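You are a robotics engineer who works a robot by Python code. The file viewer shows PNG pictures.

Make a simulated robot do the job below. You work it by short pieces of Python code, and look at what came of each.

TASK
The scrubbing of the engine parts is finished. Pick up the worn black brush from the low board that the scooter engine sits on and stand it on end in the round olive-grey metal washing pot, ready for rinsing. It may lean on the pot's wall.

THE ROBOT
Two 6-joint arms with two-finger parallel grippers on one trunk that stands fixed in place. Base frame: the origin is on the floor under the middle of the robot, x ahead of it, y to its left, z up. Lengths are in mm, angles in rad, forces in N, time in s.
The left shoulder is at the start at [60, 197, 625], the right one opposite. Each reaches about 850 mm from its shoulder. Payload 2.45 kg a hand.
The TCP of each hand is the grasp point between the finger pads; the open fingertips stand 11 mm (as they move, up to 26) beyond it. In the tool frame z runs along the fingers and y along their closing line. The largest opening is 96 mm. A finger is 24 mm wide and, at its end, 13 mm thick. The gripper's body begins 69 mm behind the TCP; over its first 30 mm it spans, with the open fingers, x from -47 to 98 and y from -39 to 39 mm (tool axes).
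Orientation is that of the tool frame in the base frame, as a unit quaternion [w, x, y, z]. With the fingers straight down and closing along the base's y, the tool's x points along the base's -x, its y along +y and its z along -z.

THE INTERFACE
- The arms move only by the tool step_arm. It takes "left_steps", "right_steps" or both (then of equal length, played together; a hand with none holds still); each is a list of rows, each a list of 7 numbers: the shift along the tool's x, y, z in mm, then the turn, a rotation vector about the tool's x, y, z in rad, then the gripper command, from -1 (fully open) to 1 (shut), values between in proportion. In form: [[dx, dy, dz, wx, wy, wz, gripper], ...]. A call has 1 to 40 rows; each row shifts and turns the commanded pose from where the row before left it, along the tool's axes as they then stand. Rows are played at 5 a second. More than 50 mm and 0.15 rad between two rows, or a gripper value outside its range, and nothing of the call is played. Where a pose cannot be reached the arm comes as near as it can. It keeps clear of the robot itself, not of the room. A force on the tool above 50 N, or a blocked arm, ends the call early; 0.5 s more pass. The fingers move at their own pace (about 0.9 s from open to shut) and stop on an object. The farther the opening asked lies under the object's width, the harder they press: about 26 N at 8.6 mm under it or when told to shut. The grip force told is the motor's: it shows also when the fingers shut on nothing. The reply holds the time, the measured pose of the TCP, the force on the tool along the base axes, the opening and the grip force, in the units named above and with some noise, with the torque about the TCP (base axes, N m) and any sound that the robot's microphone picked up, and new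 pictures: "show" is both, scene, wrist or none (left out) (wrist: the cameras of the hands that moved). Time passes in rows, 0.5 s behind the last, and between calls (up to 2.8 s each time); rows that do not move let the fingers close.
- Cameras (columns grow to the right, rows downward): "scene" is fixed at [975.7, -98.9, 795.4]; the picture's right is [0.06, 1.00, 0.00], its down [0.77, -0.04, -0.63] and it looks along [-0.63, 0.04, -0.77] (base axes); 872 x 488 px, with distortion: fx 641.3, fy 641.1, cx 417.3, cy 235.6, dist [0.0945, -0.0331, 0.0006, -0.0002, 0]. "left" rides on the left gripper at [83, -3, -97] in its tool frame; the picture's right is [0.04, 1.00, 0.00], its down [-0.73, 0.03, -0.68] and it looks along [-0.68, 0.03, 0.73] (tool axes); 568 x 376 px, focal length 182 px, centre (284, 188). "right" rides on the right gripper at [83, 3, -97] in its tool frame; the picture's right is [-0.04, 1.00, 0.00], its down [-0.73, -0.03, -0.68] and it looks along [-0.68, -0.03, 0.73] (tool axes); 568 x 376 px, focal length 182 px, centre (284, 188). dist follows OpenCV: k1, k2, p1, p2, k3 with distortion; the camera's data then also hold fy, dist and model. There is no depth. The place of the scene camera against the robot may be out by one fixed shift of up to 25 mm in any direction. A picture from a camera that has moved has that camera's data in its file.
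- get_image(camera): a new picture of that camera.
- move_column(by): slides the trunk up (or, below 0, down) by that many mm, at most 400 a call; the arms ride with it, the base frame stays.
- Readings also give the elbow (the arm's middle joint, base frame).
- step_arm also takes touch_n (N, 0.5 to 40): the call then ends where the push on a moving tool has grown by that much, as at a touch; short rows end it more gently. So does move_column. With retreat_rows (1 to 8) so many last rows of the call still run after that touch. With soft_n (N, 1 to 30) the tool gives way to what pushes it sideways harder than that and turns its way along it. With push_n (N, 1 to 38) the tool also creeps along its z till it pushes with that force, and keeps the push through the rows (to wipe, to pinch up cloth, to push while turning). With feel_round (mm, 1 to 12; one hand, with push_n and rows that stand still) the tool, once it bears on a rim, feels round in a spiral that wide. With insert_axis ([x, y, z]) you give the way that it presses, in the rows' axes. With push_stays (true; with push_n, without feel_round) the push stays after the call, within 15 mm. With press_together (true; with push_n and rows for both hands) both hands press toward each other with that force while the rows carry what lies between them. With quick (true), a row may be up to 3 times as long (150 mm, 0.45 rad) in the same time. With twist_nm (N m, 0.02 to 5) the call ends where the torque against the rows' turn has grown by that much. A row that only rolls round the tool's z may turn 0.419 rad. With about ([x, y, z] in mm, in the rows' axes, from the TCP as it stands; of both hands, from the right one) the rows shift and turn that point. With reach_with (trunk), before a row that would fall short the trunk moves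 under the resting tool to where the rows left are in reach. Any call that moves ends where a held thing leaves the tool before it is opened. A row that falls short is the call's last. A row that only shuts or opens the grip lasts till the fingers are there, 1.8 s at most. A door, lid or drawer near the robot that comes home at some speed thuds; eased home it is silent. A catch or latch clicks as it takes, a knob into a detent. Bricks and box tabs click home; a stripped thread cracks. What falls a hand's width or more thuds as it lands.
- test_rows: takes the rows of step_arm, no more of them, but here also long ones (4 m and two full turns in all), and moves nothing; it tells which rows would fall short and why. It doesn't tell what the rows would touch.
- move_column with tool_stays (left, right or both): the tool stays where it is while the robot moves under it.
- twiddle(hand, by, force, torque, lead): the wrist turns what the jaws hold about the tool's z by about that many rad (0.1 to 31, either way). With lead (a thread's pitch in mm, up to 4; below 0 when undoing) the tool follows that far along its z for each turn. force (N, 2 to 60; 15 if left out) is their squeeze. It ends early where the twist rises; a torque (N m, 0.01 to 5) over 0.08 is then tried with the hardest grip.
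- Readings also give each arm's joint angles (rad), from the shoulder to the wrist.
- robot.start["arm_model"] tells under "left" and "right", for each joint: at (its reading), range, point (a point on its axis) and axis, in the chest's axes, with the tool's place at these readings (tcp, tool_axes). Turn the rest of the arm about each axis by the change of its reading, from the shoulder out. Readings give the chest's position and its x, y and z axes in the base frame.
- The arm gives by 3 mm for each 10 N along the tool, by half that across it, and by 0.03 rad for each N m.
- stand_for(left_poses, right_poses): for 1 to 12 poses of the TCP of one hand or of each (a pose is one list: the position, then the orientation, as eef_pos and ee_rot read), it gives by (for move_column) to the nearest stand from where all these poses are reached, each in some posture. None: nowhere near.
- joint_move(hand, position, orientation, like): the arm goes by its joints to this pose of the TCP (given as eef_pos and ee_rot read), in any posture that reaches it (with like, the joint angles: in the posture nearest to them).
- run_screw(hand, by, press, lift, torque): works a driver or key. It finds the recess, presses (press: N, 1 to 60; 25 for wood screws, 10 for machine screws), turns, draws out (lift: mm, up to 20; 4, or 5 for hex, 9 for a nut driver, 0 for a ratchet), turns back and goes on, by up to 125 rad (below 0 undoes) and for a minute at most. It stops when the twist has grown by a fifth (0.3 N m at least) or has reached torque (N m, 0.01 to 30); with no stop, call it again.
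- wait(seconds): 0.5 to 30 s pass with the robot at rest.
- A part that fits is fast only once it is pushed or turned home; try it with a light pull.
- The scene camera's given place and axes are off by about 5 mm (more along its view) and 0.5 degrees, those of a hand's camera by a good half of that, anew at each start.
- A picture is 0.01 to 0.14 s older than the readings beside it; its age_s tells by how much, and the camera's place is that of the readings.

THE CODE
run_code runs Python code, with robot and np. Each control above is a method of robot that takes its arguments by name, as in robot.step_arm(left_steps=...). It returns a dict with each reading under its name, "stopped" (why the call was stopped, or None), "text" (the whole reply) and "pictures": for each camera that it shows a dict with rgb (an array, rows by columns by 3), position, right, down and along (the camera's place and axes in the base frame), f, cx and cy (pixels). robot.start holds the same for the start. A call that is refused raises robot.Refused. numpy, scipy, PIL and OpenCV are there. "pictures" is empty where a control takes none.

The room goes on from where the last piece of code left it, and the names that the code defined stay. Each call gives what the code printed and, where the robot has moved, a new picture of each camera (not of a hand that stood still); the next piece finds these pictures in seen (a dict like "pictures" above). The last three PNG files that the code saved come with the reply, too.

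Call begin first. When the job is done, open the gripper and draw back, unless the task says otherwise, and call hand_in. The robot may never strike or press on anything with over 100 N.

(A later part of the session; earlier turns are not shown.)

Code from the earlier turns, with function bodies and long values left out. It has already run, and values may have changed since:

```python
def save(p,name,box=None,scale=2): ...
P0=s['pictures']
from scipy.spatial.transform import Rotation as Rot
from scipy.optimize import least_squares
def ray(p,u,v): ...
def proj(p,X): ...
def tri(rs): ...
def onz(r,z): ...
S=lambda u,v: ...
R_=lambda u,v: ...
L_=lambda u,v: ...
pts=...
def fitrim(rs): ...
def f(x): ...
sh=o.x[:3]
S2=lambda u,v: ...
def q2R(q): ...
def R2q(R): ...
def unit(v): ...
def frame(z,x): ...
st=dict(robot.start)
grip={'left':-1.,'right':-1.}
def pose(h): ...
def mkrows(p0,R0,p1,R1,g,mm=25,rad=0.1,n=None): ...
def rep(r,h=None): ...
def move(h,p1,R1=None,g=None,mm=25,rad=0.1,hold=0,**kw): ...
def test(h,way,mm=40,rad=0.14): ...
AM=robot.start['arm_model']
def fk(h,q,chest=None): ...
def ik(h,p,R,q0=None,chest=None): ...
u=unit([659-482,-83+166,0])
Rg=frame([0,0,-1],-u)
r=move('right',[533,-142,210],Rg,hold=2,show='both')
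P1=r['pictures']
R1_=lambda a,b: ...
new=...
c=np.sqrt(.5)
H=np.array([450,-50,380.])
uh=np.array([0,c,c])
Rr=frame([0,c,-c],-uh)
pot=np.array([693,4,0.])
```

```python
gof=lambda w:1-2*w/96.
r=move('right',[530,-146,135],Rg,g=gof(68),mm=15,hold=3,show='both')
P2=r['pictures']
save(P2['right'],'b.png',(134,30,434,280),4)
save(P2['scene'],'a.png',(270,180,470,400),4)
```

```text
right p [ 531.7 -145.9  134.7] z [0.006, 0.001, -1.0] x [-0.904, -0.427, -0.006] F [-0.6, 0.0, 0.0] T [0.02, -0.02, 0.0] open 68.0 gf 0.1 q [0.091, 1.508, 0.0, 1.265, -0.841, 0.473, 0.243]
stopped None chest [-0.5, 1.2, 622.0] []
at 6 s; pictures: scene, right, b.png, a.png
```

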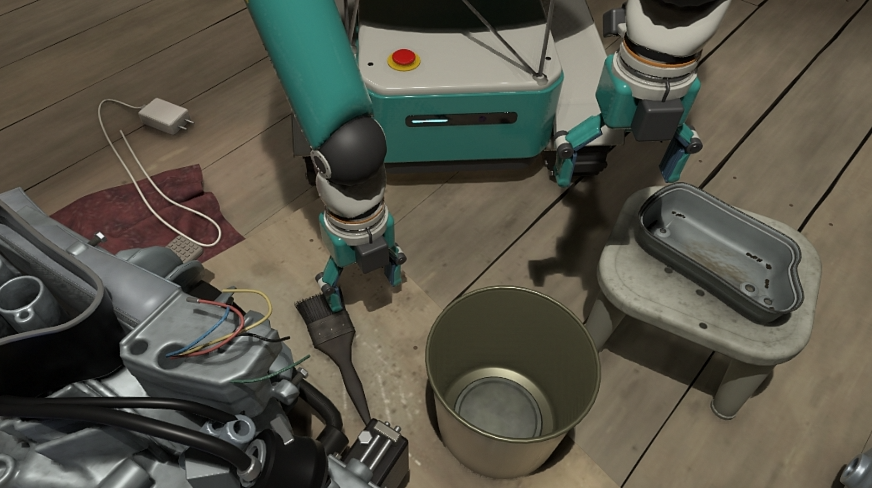

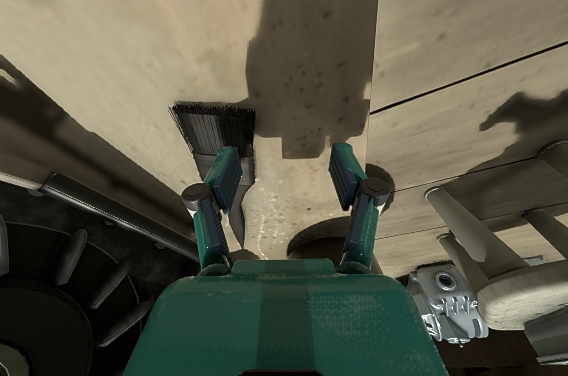

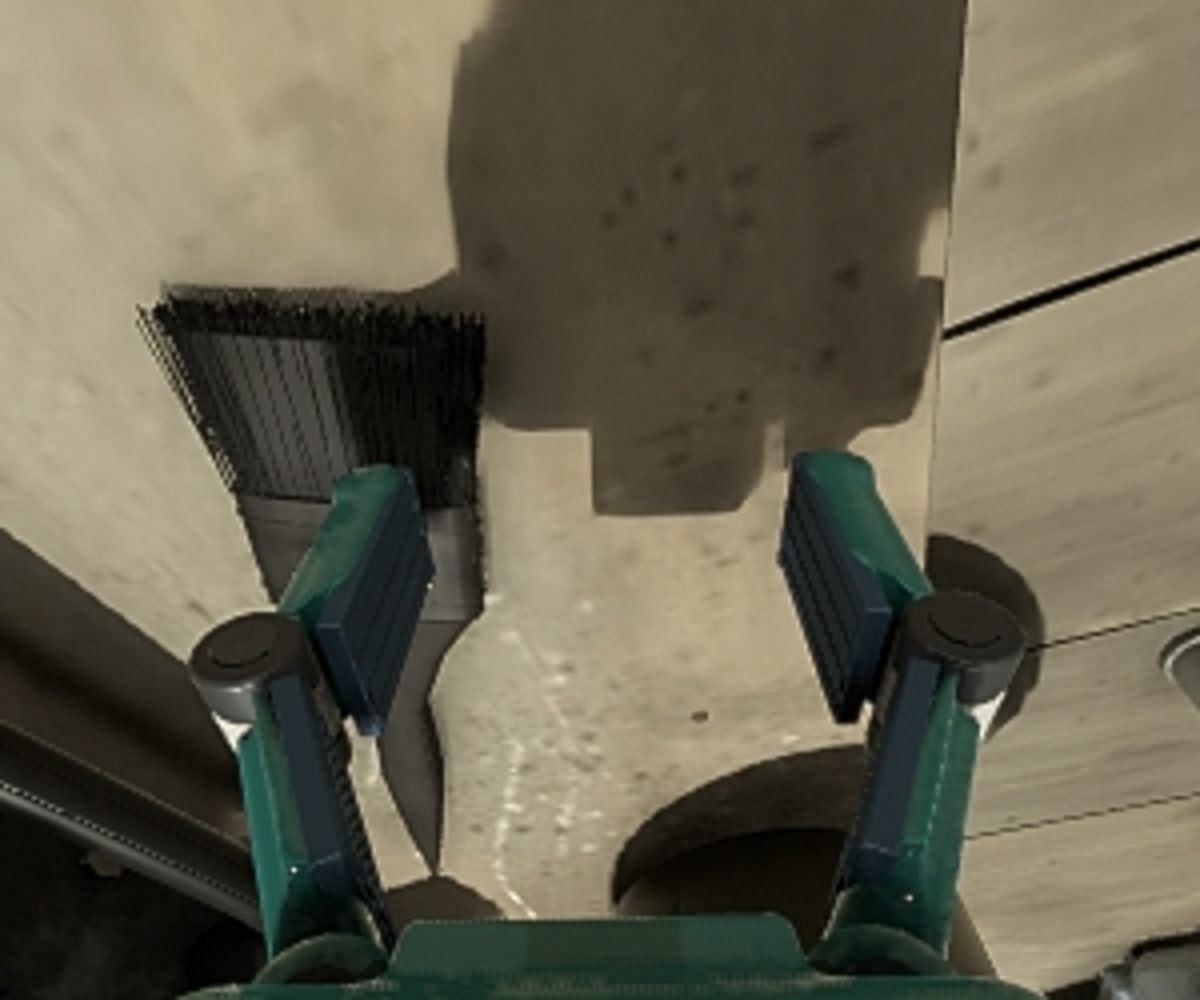

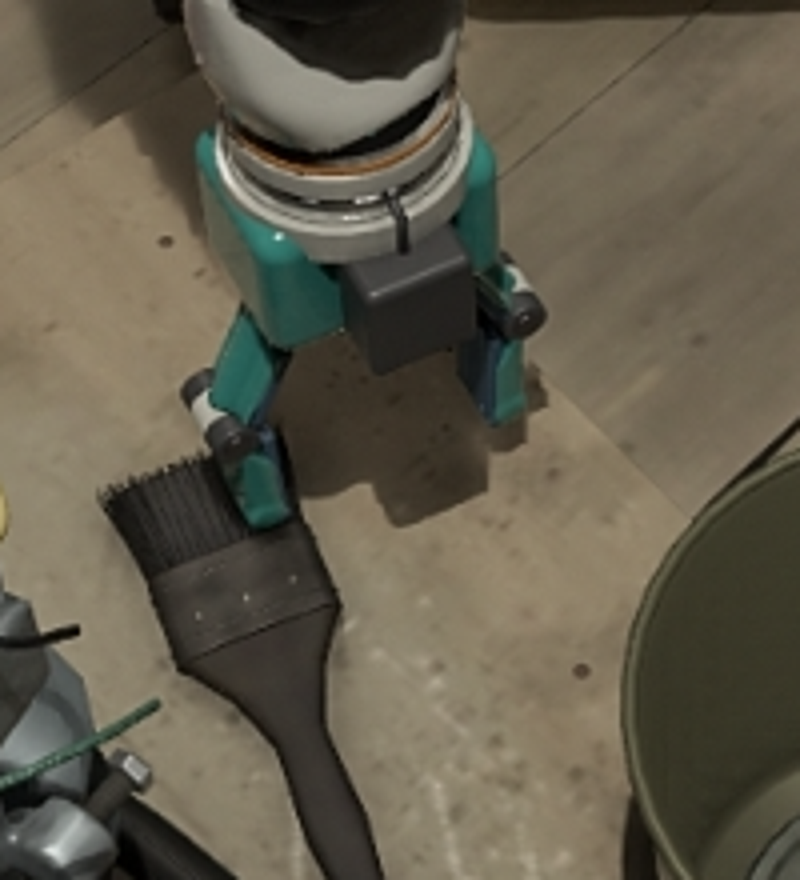

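```python
print(r['text'])
r=move('right',[530,-150,210],Rg,mm=15,hold=3,show='both')
print(r['text'])
P3=r['pictures']
robot.wait(seconds=2)
P3b={c:robot.get_image(camera=c)['pictures'][c] for c in ('scene','right','left')}
save(P3b['right'],'b.png',(134,0,434,280),4)
save(P3b['scene'],'a.png',(250,240,470,460),4)
save(P3b['left'],'c.png',(0,0,300,270),4)
print(np.abs(P3['scene']['rgb'].astype(float)-P3b['scene']['rgb'])[280:430,290:390].mean())
```

```text
clock: 5.8
left_eef_pos: [534.2, 122.4, 317.6]
left_ee_rot: [-0.001, 0.0, 1.0, -0.001]
left_contact_force: [-1.0, 1.0, -1.1]
left_mean force: [0.21, 0.12, 0.34]
left_wrist_torque: [0.0, -0.01, 0.02]
left_opening: 95.9
left_grasp_force: 0.1
left_joint angles: [-0.087, 1.068, 0.0, 1.581, -0.627, 0.621, 0.625]
left_elbow: [368.5, 215.9, 759.1]
right_eef_pos: [531.7, -145.9, 134.7]
right_ee_rot: [0.003, -0.219, 0.976, 0.0]
right_contact_force: [-0.6, 0.0, 0.0]
right_mean force: [-0.1, -0.25, -0.04]
right_wrist_torque: [0.02, -0.02, 0.0]
right_opening: 68.0
right_grasp_force: 0.1
right_joint angles: [0.091, 1.508, 0.0, 1.265, -0.841, 0.473, 0.243]
right_elbow: [396.8, -220.8, 601.8]
right joints allow a turn about the tool's z of: [2.793, -3.142]
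trunk travel left (down, up): [-100.0, 490.0]
chest position: [-0.5, 1.2, 622.0]
chest axes: [[1.0, 0.0001, -0.0008], [-0.0001, 1.0, 0.0], [0.0008, 0.0, 1.0]]
right p [ 528.2 -149.5  209.3] z [-0.002, -0.009, -1.0] x [-0.908, -0.42, 0.006] F [-0.1, 0.1, 0.2] T [0.02, 0.05, 0.01] open 68.0 gf 0.1 q [0.044, 1.297, 0.0, 1.475, -0.819, 0.499, 0.276]
stopped None chest [-0.5, 1.2, 622.0] []
clock: 7.7
left_eef_pos: [534.2, 122.4, 317.6]
left_ee_rot: [-0.001, 0.0, 1.0, -0.001]
left_contact_force: [-0.2, -1.0, 0.3]
left_mean force: [0.05, 0.48, 0.05]
left_wrist_torque: [-0.03, 0.01, 0.01]
left_opening: 95.9
left_grasp_force: 0.0
left_joint angles: [-0.087, 1.068, 0.0, 1.581, -0.627, 0.621, 0.625]
left_elbow: [369.3, 218.9, 761.0]
right_eef_pos: [528.2, -149.5, 209.3]
right_ee_rot: [-0.002, -0.215, 0.977, -0.004]
right_contact_force: [-0.1, 0.1, 0.2]
right_mean force: [-0.07, -0.21, 0.24]
right_wrist_torque: [0.02, 0.05, 0.01]
right_opening: 68.0
right_grasp_force: 0.1
right_joint angles: [0.044, 1.297, 0.0, 1.475, -0.819, 0.499, 0.276]
right_elbow: [391.0, -231.7, 669.4]
right joints allow a turn about the tool's z of: [2.618, -3.316]
trunk travel left (down, up): [-100.0, 490.0]
chest position: [-0.5, 1.2, 622.0]
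chest axes: [[1.0, 0.0001, -0.0009], [-0.0001, 1.0, 0.0], [0.0009, 0.0, 1.0]]
0.8099333333333333
at 10 s; pictures: scene, right, b.png, a.png, c.png
```

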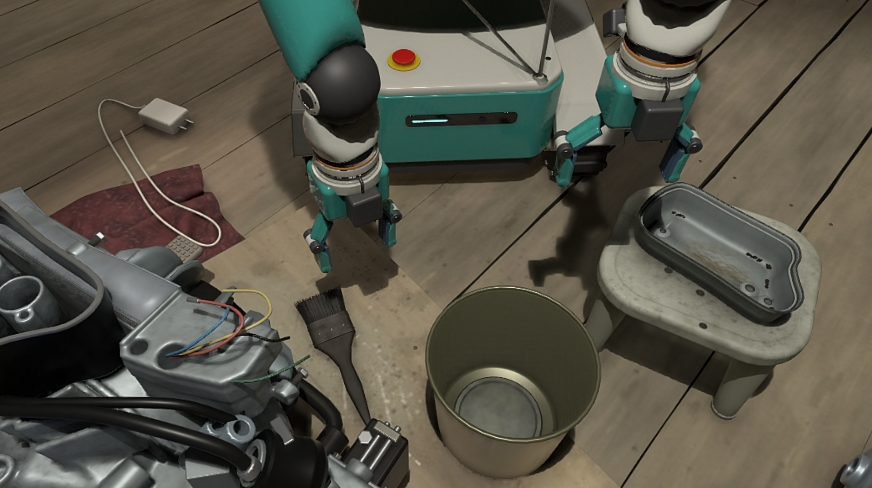

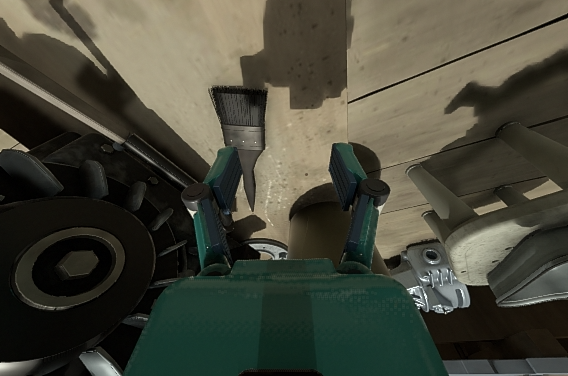

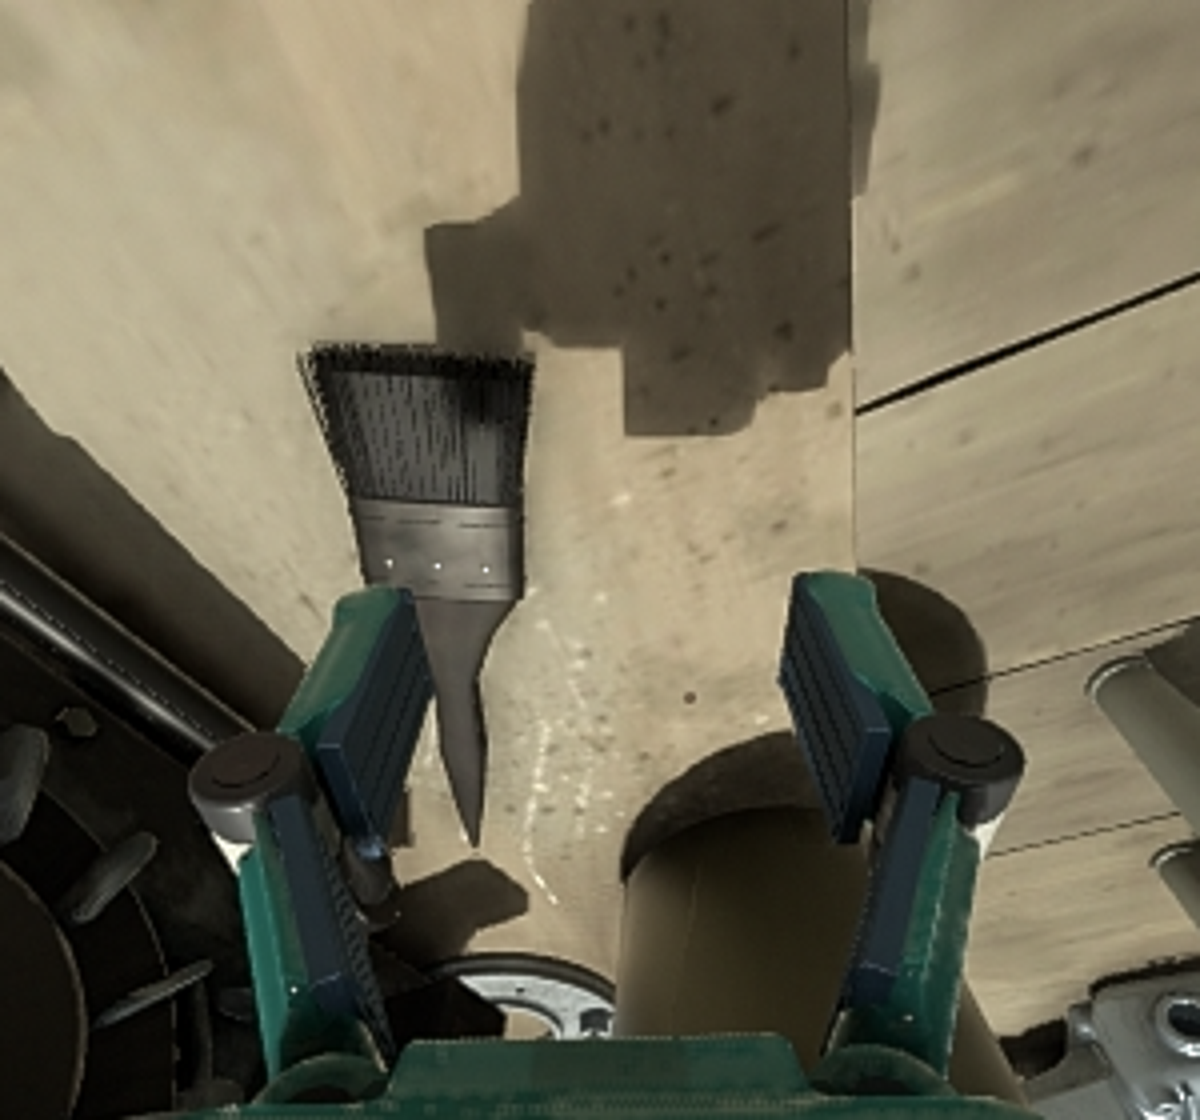

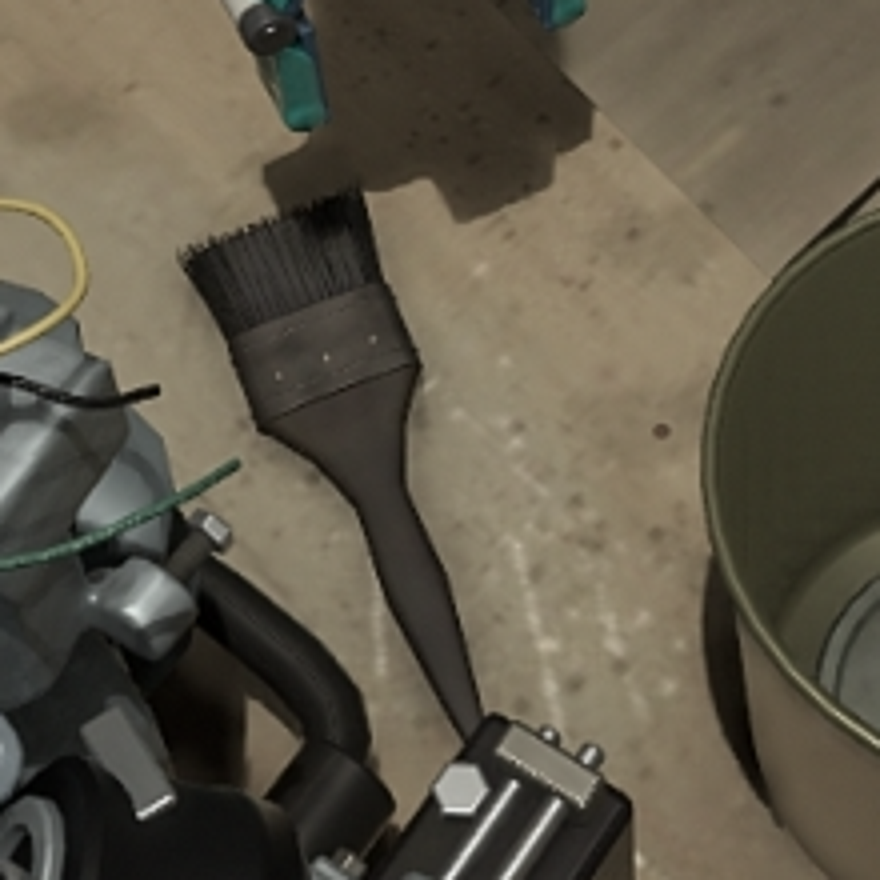

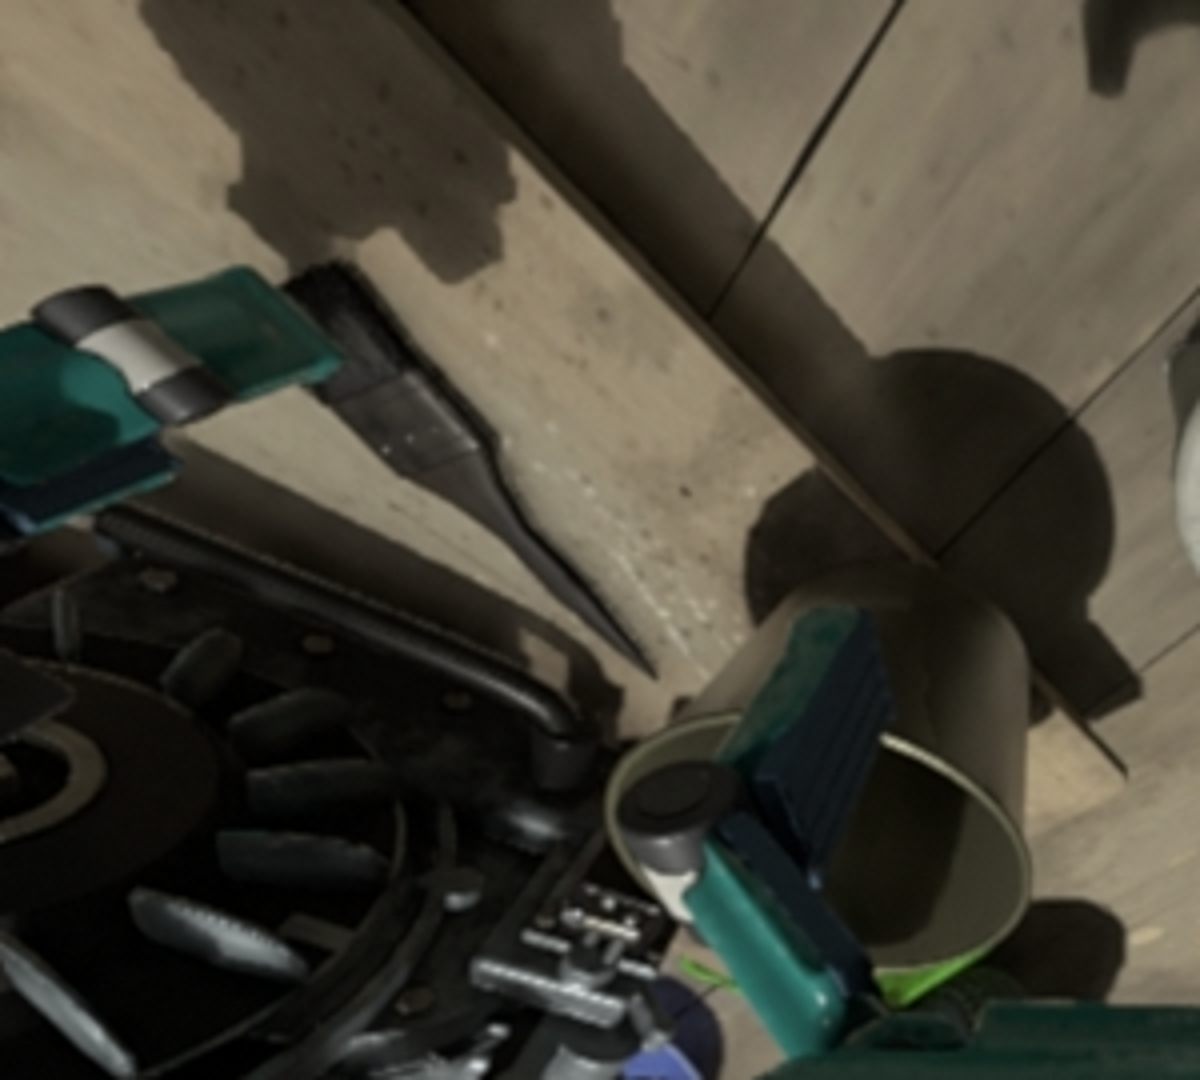

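```python
def SS(p,a,b,x0=0,y0=0,k=4):
    o,d=ray(p,x0+a/k-.5,y0+b/k-.5)
    return (o+sh,d) if 'dist' in p else (o,d)
Sx=lambda a,b:SS(P3b['scene'],a,b,250,240)
Rx=lambda a,b:SS(P3b['right'],a,b,134,0)
Lx=lambda a,b:SS(P3b['left'],a,b,0,0)
for k,(a,b,c_) in {'riv1':((278,375),(389,563),(384,449)),'rivm':((326,357),(437,566),(409,436)),'riv3':((373,339),(486,570),None),'f2':((420,365),(523,598),(487,445)),'tip':(None,(475,846),(656,679)),'br1':((180,255),(300,357),None),'br2':((360,187),(535,362),(342,260)),'fa':((231,340),(351,500),None),'fb':((386,281),(521,508),(410,368))}.items():
    rs=[f(*x) for f,x in ((Sx,a),(Rx,b),(Lx,c_)) if x]
    print(k,*tri(rs),onz(Rx(*b),97))
print('fanbolt',tri([ray(P3b['right'],78,264),ray(P0['right'],820/3,497/3),ray(P1['right'],66,257)]))
print('fan disc edge right',tri([ray(P3b['right'],154,240),ray(P0['right'],905/3,545/3)]))
save(P3b['right'],'b.png',(0,100,284,376),4)
save(P3b['scene'],'a.png',(100,220,420,488),4)
```

```text
riv1 [ 580.8 -200.1   98. ] [1.8 2.5 1.7] [ 581.4 -202.7   97. ]
rivm [ 575.4 -186.    98.1] [1.8 2.5 1.4] [ 576.5 -188.5   97. ]
riv3 [ 570.  -172.    99.9] [1.8 1.8] [ 571.9 -173.7   97. ]
f2 [ 578.4 -157.3   95. ] [1.7 2.1 1.6] [ 576.9 -159.7   97. ]
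tip [ 708.6 -138.6   91.2] [1.4 1.4] [ 703.8 -140.    97. ]
br1 [ 532.  -234.1   95.2] [2.4 2.4] [ 531.4 -236.1   97. ]
br2 [ 511.1 -176.6   92.7] [2.4 2.5 3.6] [ 508.9 -178.9   97. ]
fa [ 565.3 -215.6   96.6] [1.7 1.7] [ 565.2 -217.3   97. ]
fb [ 548.3 -168.2   97.4] [1.5 1.7 0.9] [ 548.1 -169.8   97. ]
fanbolt (array([ 632.4, -272.1,  246.4]), array([0.8, 0.6, 1.2]))
fan disc edge right (array([ 691.7, -239.1,  199.4]), array([15.1, 15.1]))
at 10 s; pictures: b.png, a.png
```

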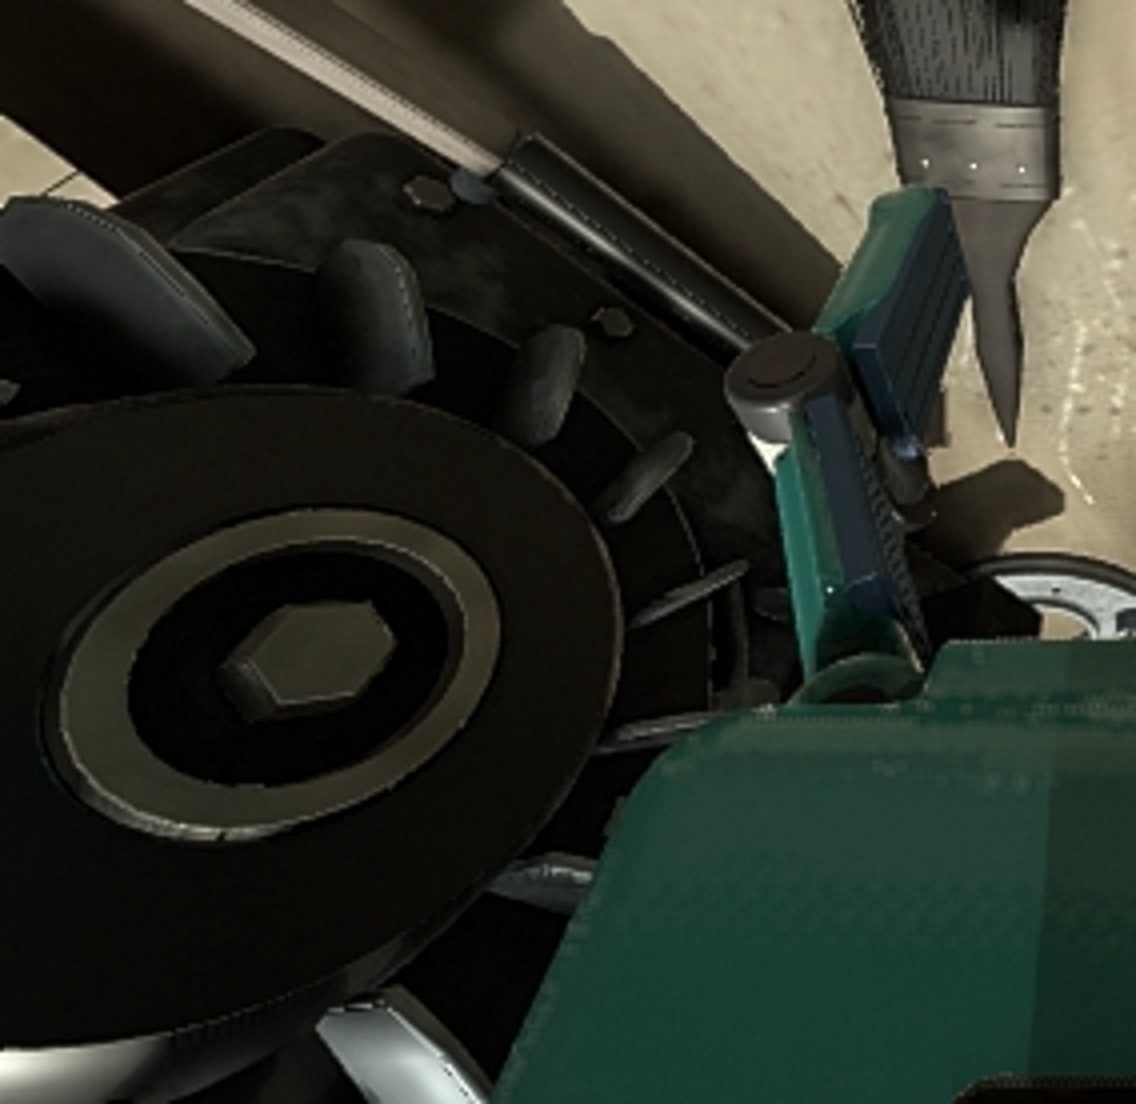

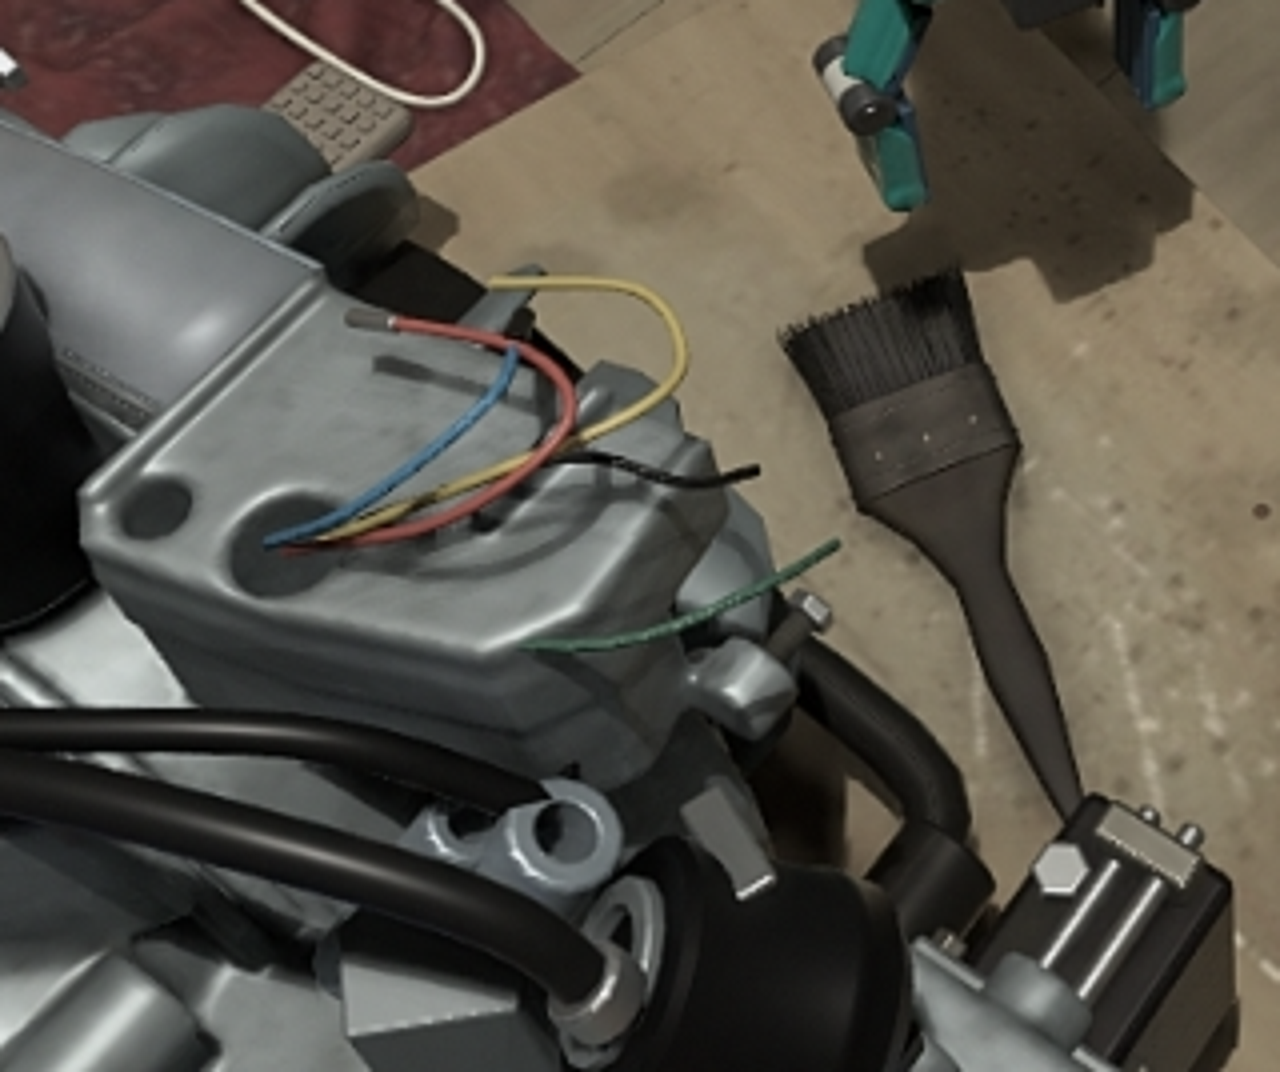

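```python
a=np.radians(19.7);u=np.array([np.cos(a),np.sin(a),0]);Rg=frame([0,0,-1],-u)
r=move('right',[571.5,-188,150],Rg,mm=10,hold=3,show='both',touch_n=6)
P4=r['pictures']
save(P4['right'],'b.png',(134,30,434,280),4)
save(P4['scene'],'a.png',(230,180,450,440),4)
```

```text
right p [ 572.3 -187.8  151.2] z [-0.004, 0.001, -1.0] x [-0.942, -0.335, 0.004] F [-0.4, -0.3, 0.7] T [0.02, -0.01, 0.04] open 68.0 gf 0.0 q [0.15, 1.513, 0.0, 1.068, -0.635, 0.606, 0.044]
stopped None chest [-0.5, 1.2, 622.0] []
at 14 s; pictures: scene, right, b.png, a.png
```

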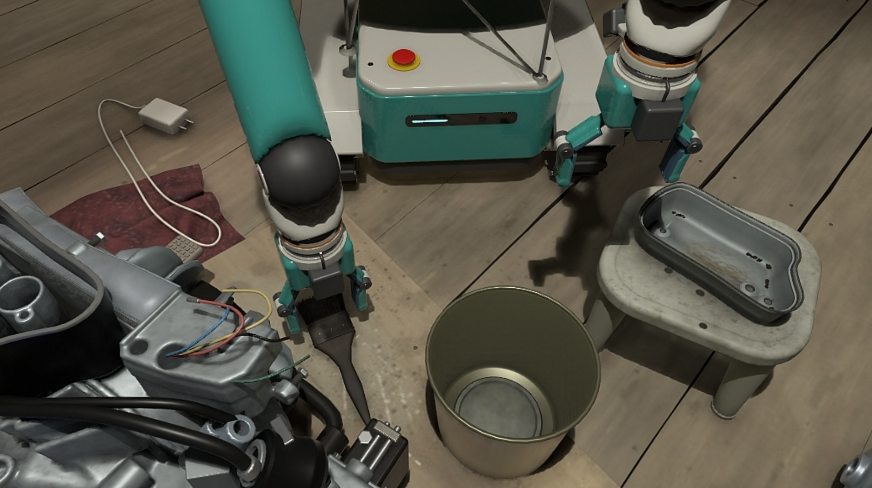

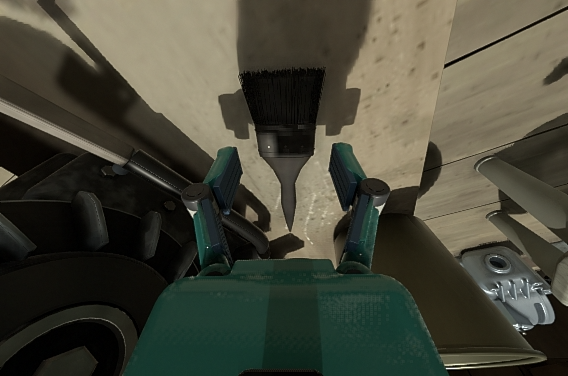

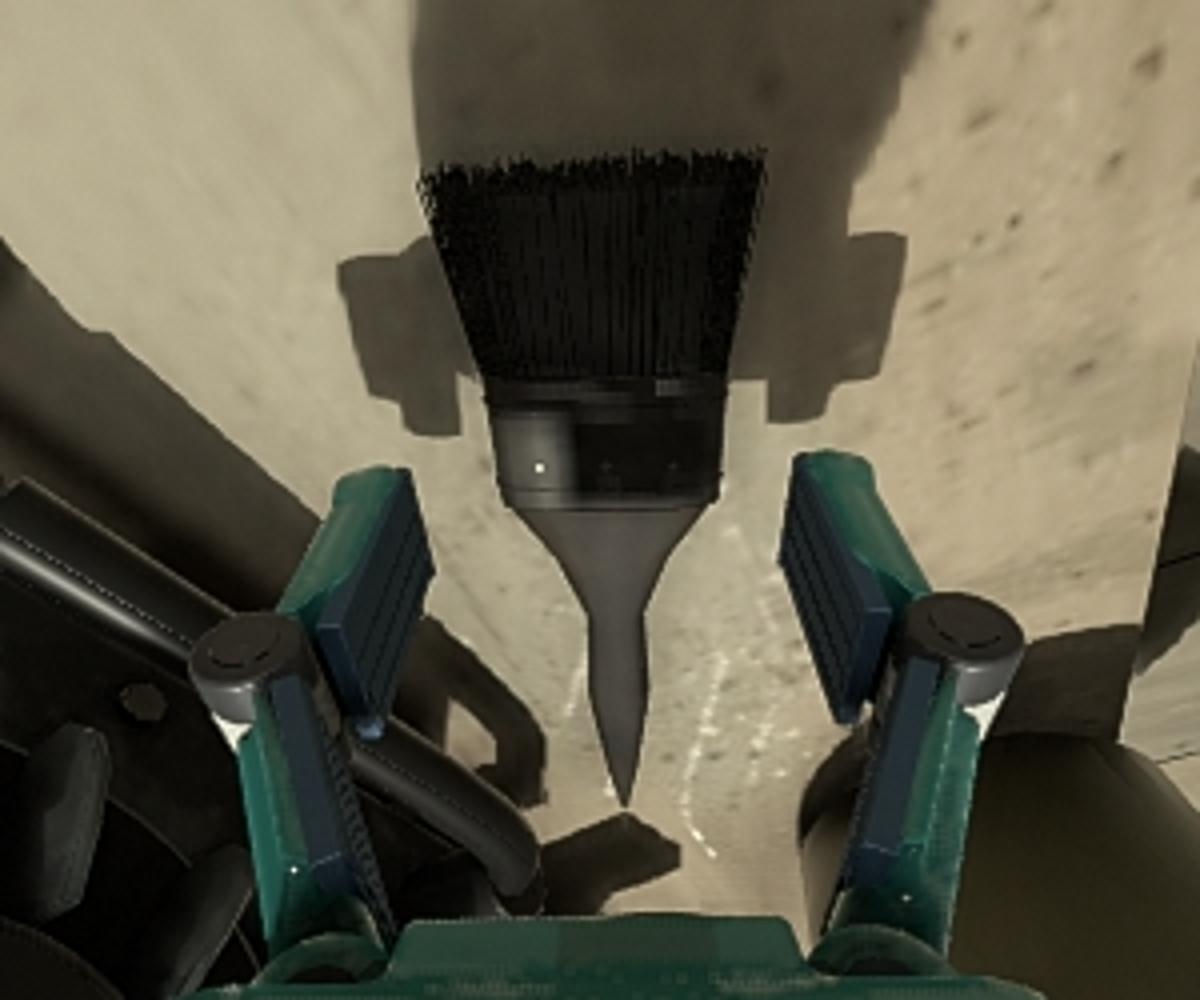

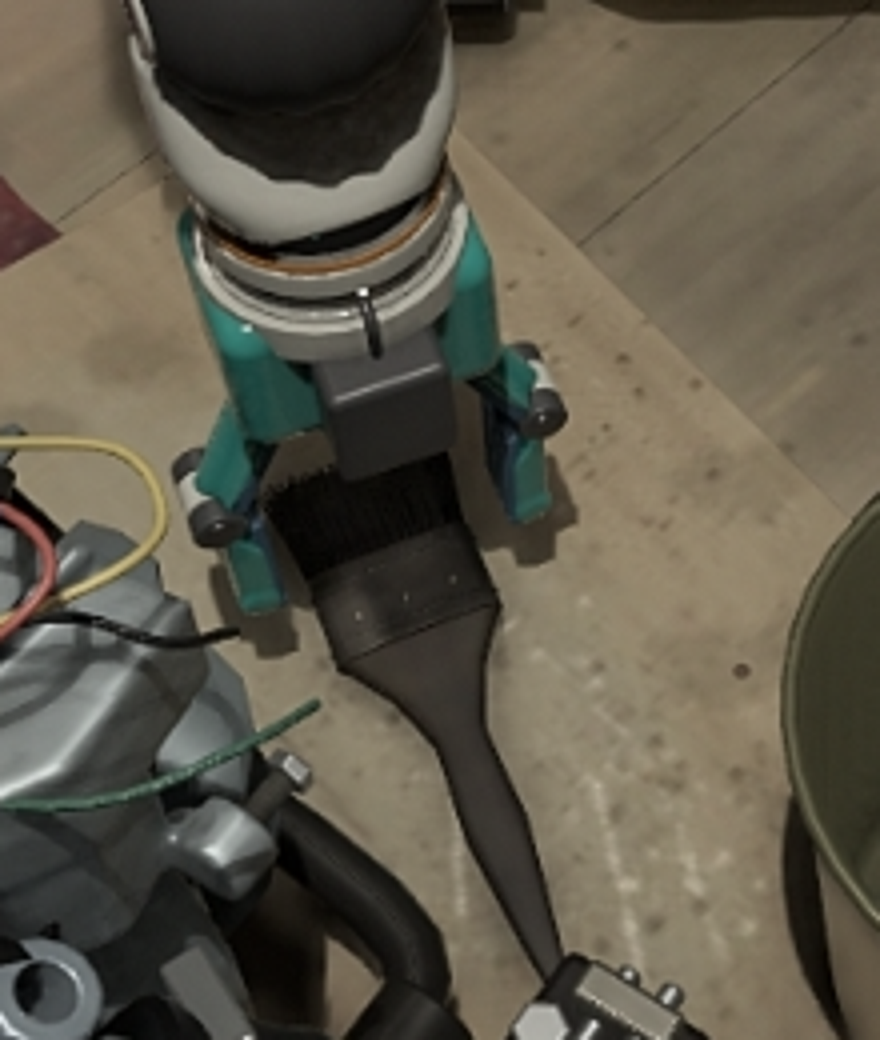

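```python
r=move('right',[572,-188,118],Rg,mm=8,hold=1,touch_n=4)
if not r['stopped']:
    r=move('right',[572,-188,103],Rg,mm=1.5,hold=1,touch_n=3,show='both')
P5={c:robot.get_image(camera=c)['pictures'][c] for c in ('scene','right','left')}
save(P5['right'],'b.png',(134,30,434,280),4)
save(P5['scene'],'a.png',(230,180,450,440),4)
save(P5['left'],'c.png',(0,20,200,200),5)
```

```text
right p [ 570.1 -187.6  117.8] z [0.004, 0.003, -1.0] x [-0.939, -0.343, -0.004] F [-0.1, -0.2, -1.3] T [-0.04, 0.0, 0.01] open 68.0 gf 0.0 q [0.173, 1.609, 0.0, 0.965, -0.639, 0.597, 0.016]
stopped None chest [-0.5, 1.2, 622.0] []
right p [ 571.7 -188.4  110.7] z [0.0, 0.0, -1.0] x [-0.944, -0.331, -0.0] F [-0.9, 1.3, 3.3] T [-0.01, 0.08, 0.02] open 68.0 gf 0.4 q [0.176, 1.641, 0.0, 0.911, -0.621, 0.616, -0.002]
stopped stopped in row 6 (right hand): the force on the tool changed by as much as was asked; the commanded pose now lies on the row's line, as far along as the tool got chest [-0.6, 1.2, 622.0] []
at 18 s; pictures: scene, right, b.png, a.png, c.png
```

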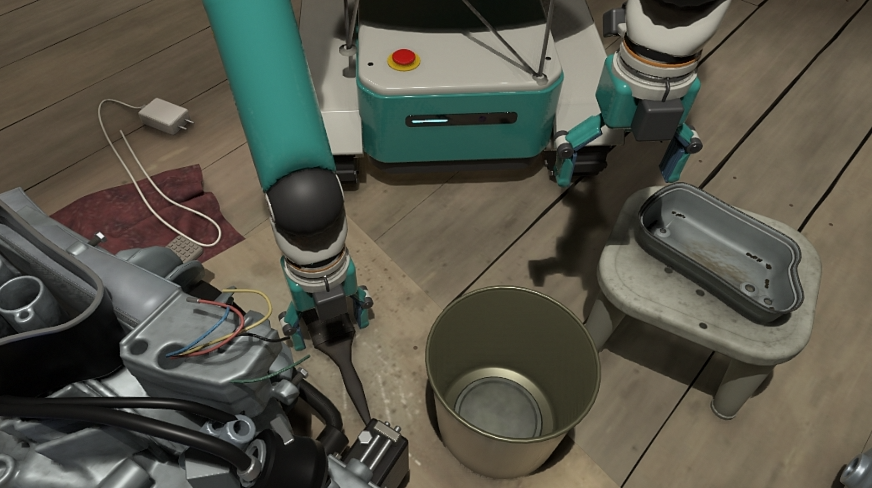

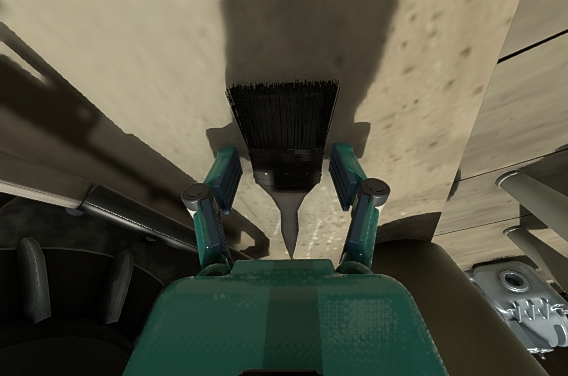

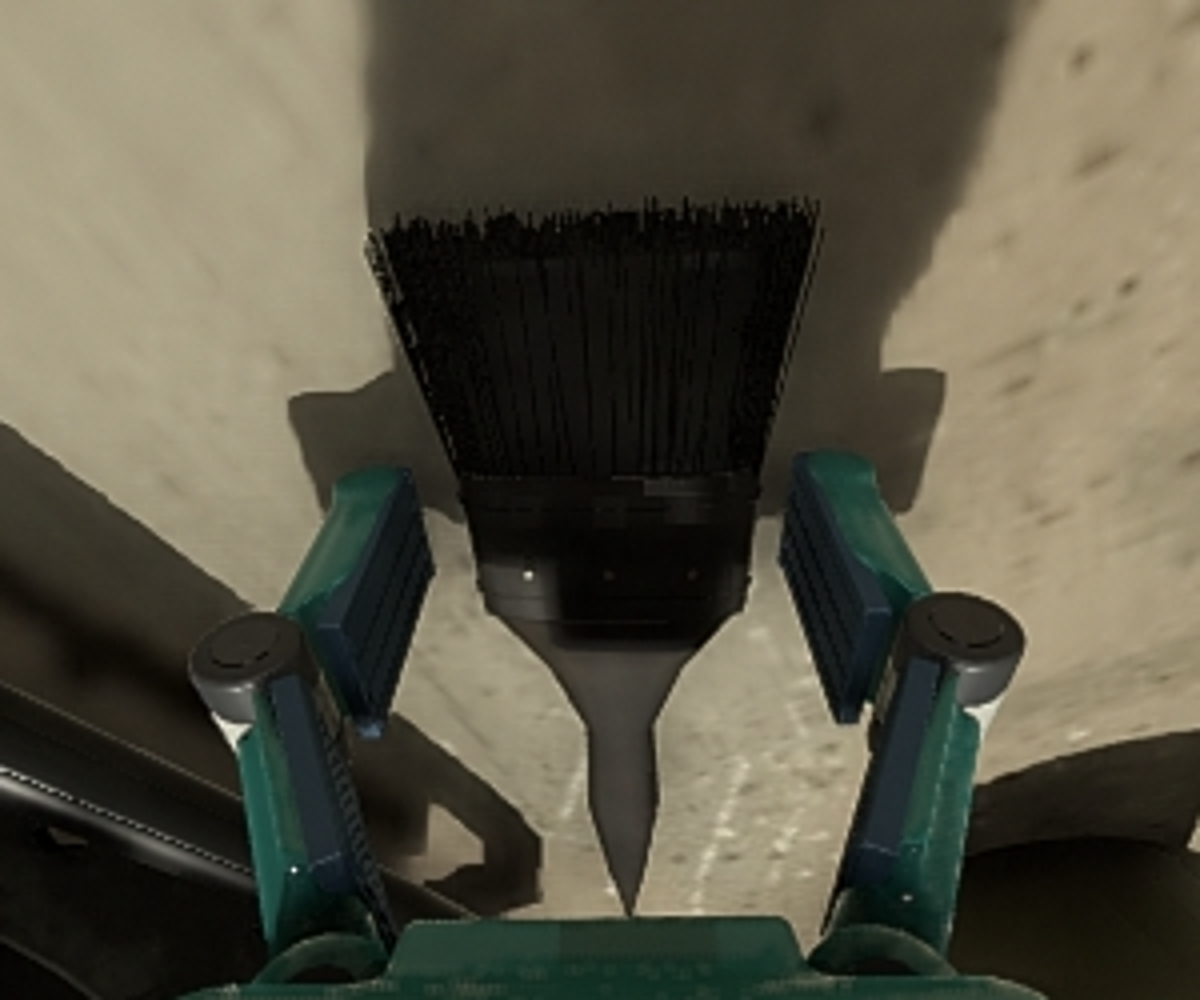

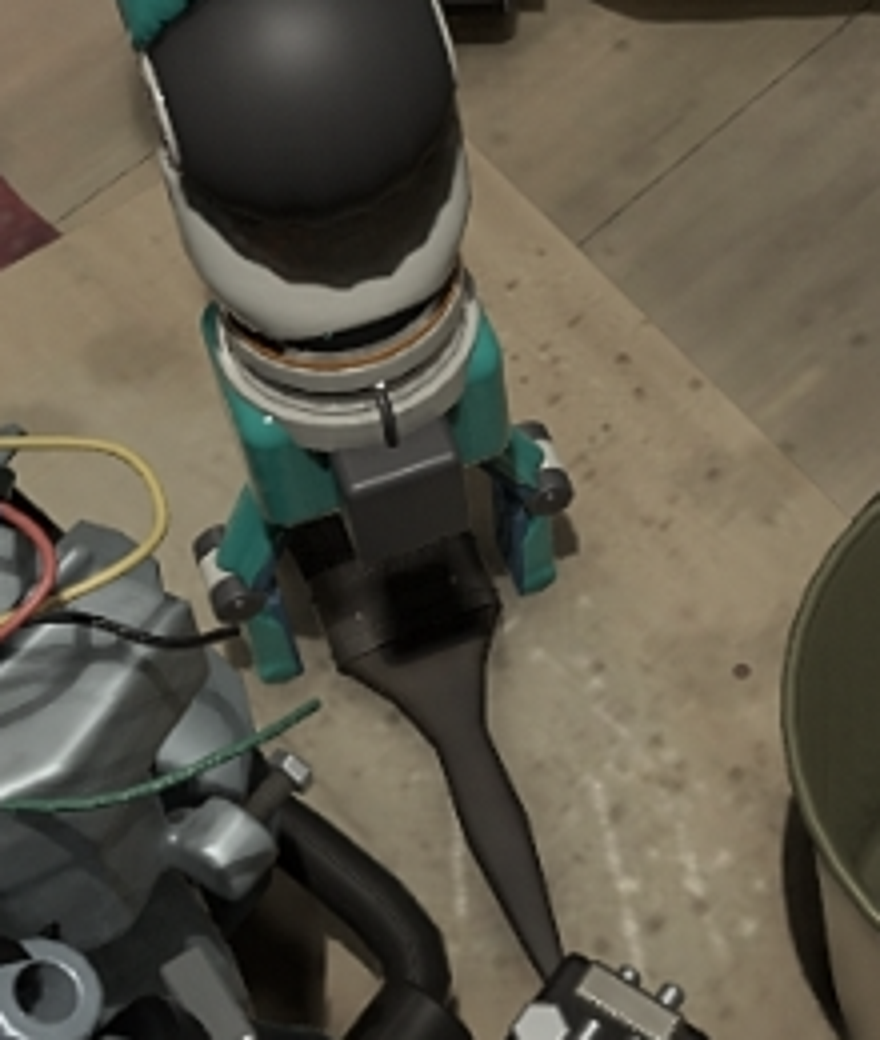

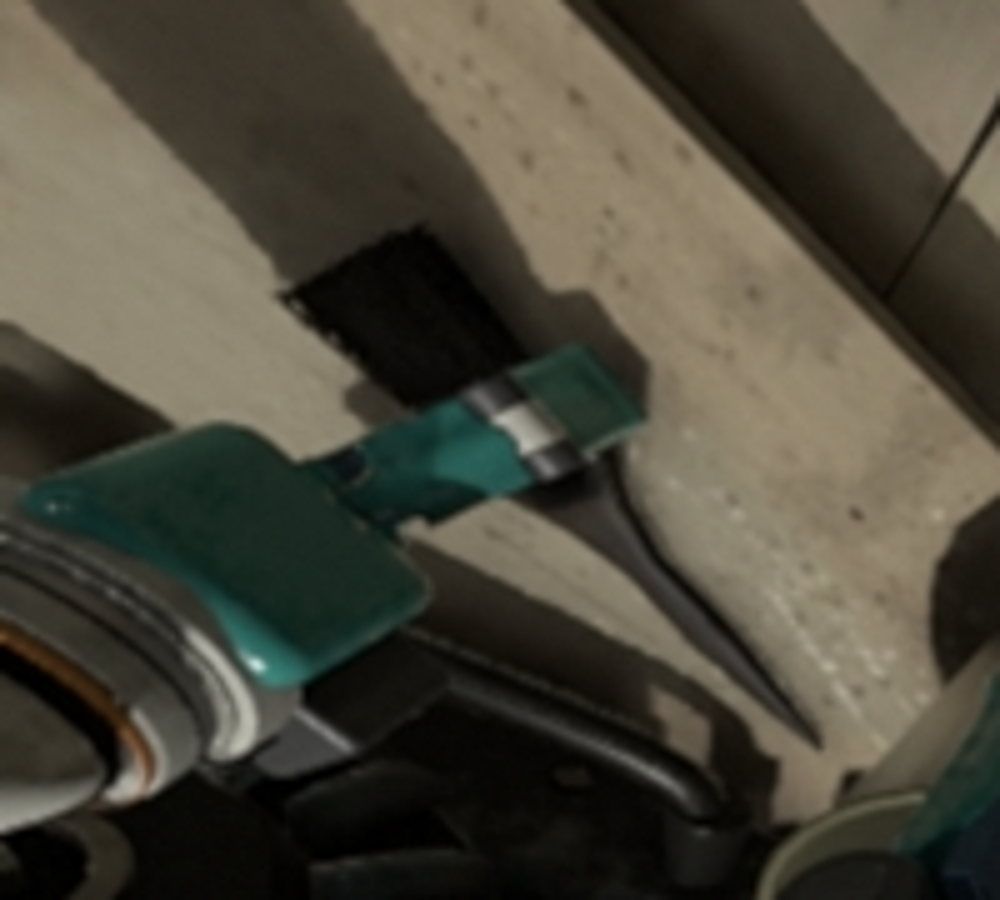

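```python
rows=[[0,0,-4,0,0,0,gof(68)],[0,0,0,0,0,0,gof(68)]]+[[0,0,0,0,0,0,gof(w)] for w in (62,58,54,50,46,42,38,38,38)]
r=robot.step_arm(right_steps=rows,show='both');st.update(r);grip['right']=gof(38);rep(r,'right');print(r['right_mean force'])
save(r['pictures']['right'],'b.png',(134,30,434,280),4)
```

```text
right p [ 572.9 -188.3  115.4] z [-0.004, 0.001, -1.0] x [-0.943, -0.333, 0.004] F [0.7, -0.6, -0.1] T [0.03, -0.03, -0.02] open 52.7 gf 25.4 q [0.175, 1.628, 0.0, 0.922, -0.618, 0.621, -0.002]
stopped None chest [-0.5, 1.2, 622.0] []
[-0.08, 0.11, -0.13]
at 21 s; pictures: scene, right, b.png
```

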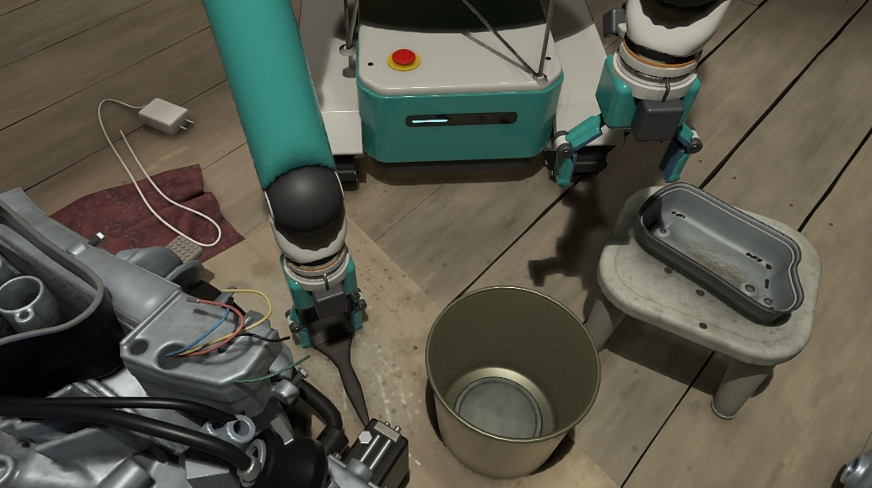

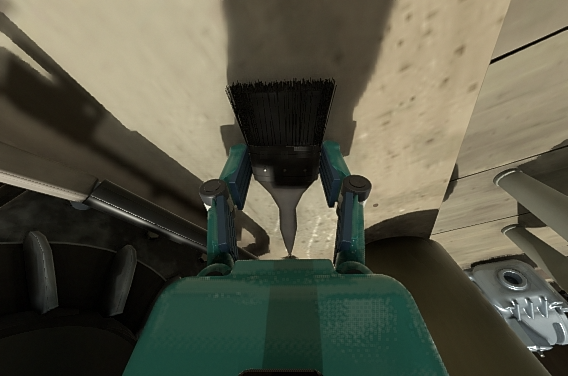

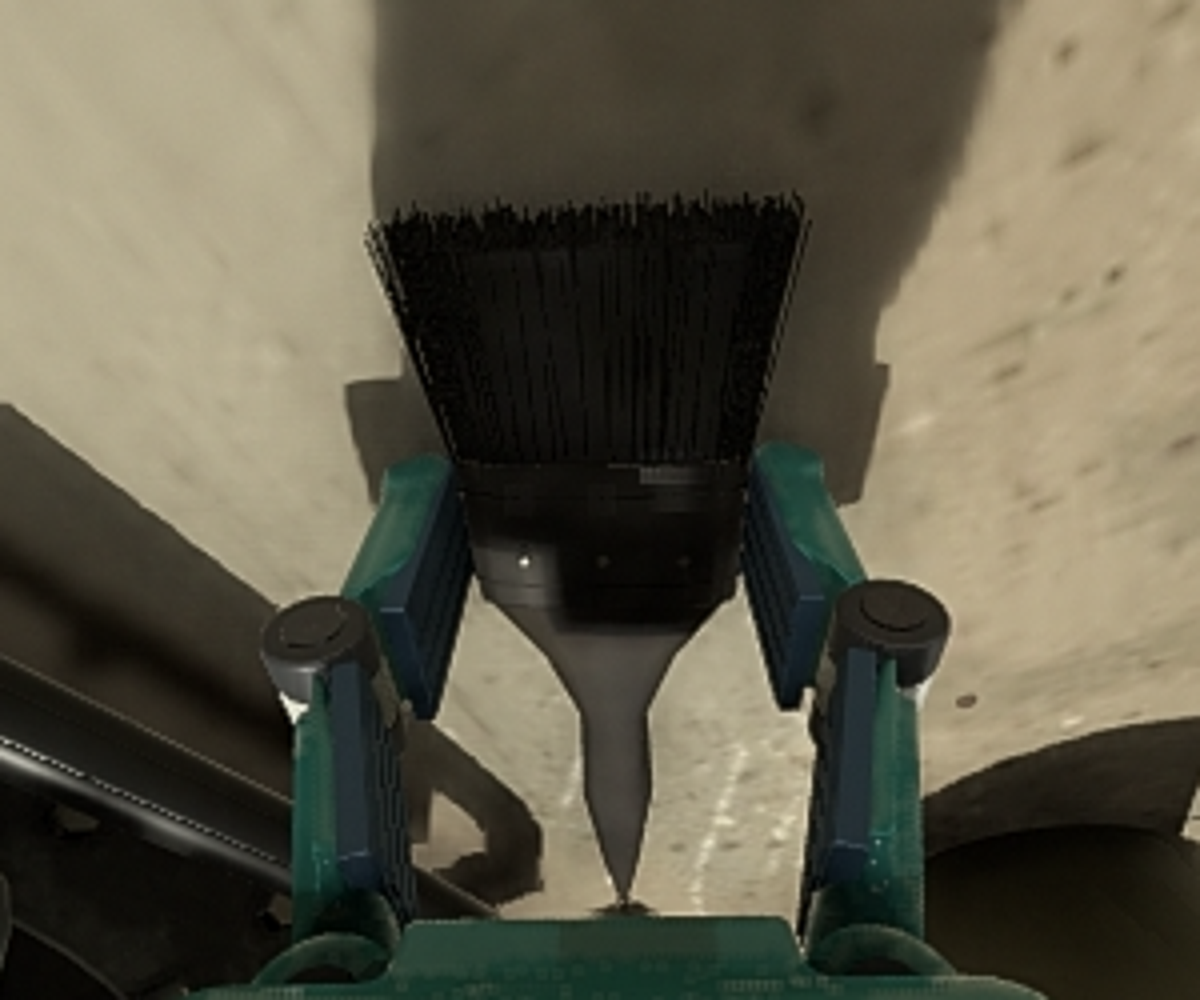

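```python
p,R=pose('right')
r=move('right',p+[0,0,15],R,mm=5,hold=2)
r=move('right',[510,-185,175],Rg,mm=12,hold=3,show='both')
P6={c:robot.get_image(camera=c)['pictures'][c] for c in ('scene','right','left')}
save(P6['right'],'b.png',(134,30,434,280),4)
save(P6['scene'],'a.png',(230,150,450,410),4)
save(P6['left'],'c.png',(0,0,200,200),5)
```

```text
right p [ 573.2 -188.1  129.1] z [-0.004, 0.001, -1.0] x [-0.943, -0.333, 0.004] F [0.7, 0.5, -0.2] T [-0.01, 0.01, -0.06] open 52.7 gf 25.5 q [0.164, 1.578, 0.0, 0.99, -0.63, 0.611, 0.023]
stopped None chest [-0.4, 1.2, 622.0] []
right p [ 509.5 -184.3  174.9] z [-0.002, -0.0, -1.0] x [-0.939, -0.343, 0.002] F [-0.1, 0.5, -0.6] T [0.0, 0.01, -0.03] open 52.7 gf 25.0 q [0.145, 1.333, 0.0, 1.503, -0.965, 0.426, 0.415]
stopped None chest [-0.5, 1.2, 622.0] []
at 24 s; pictures: scene, right, b.png, a.png, c.png
```

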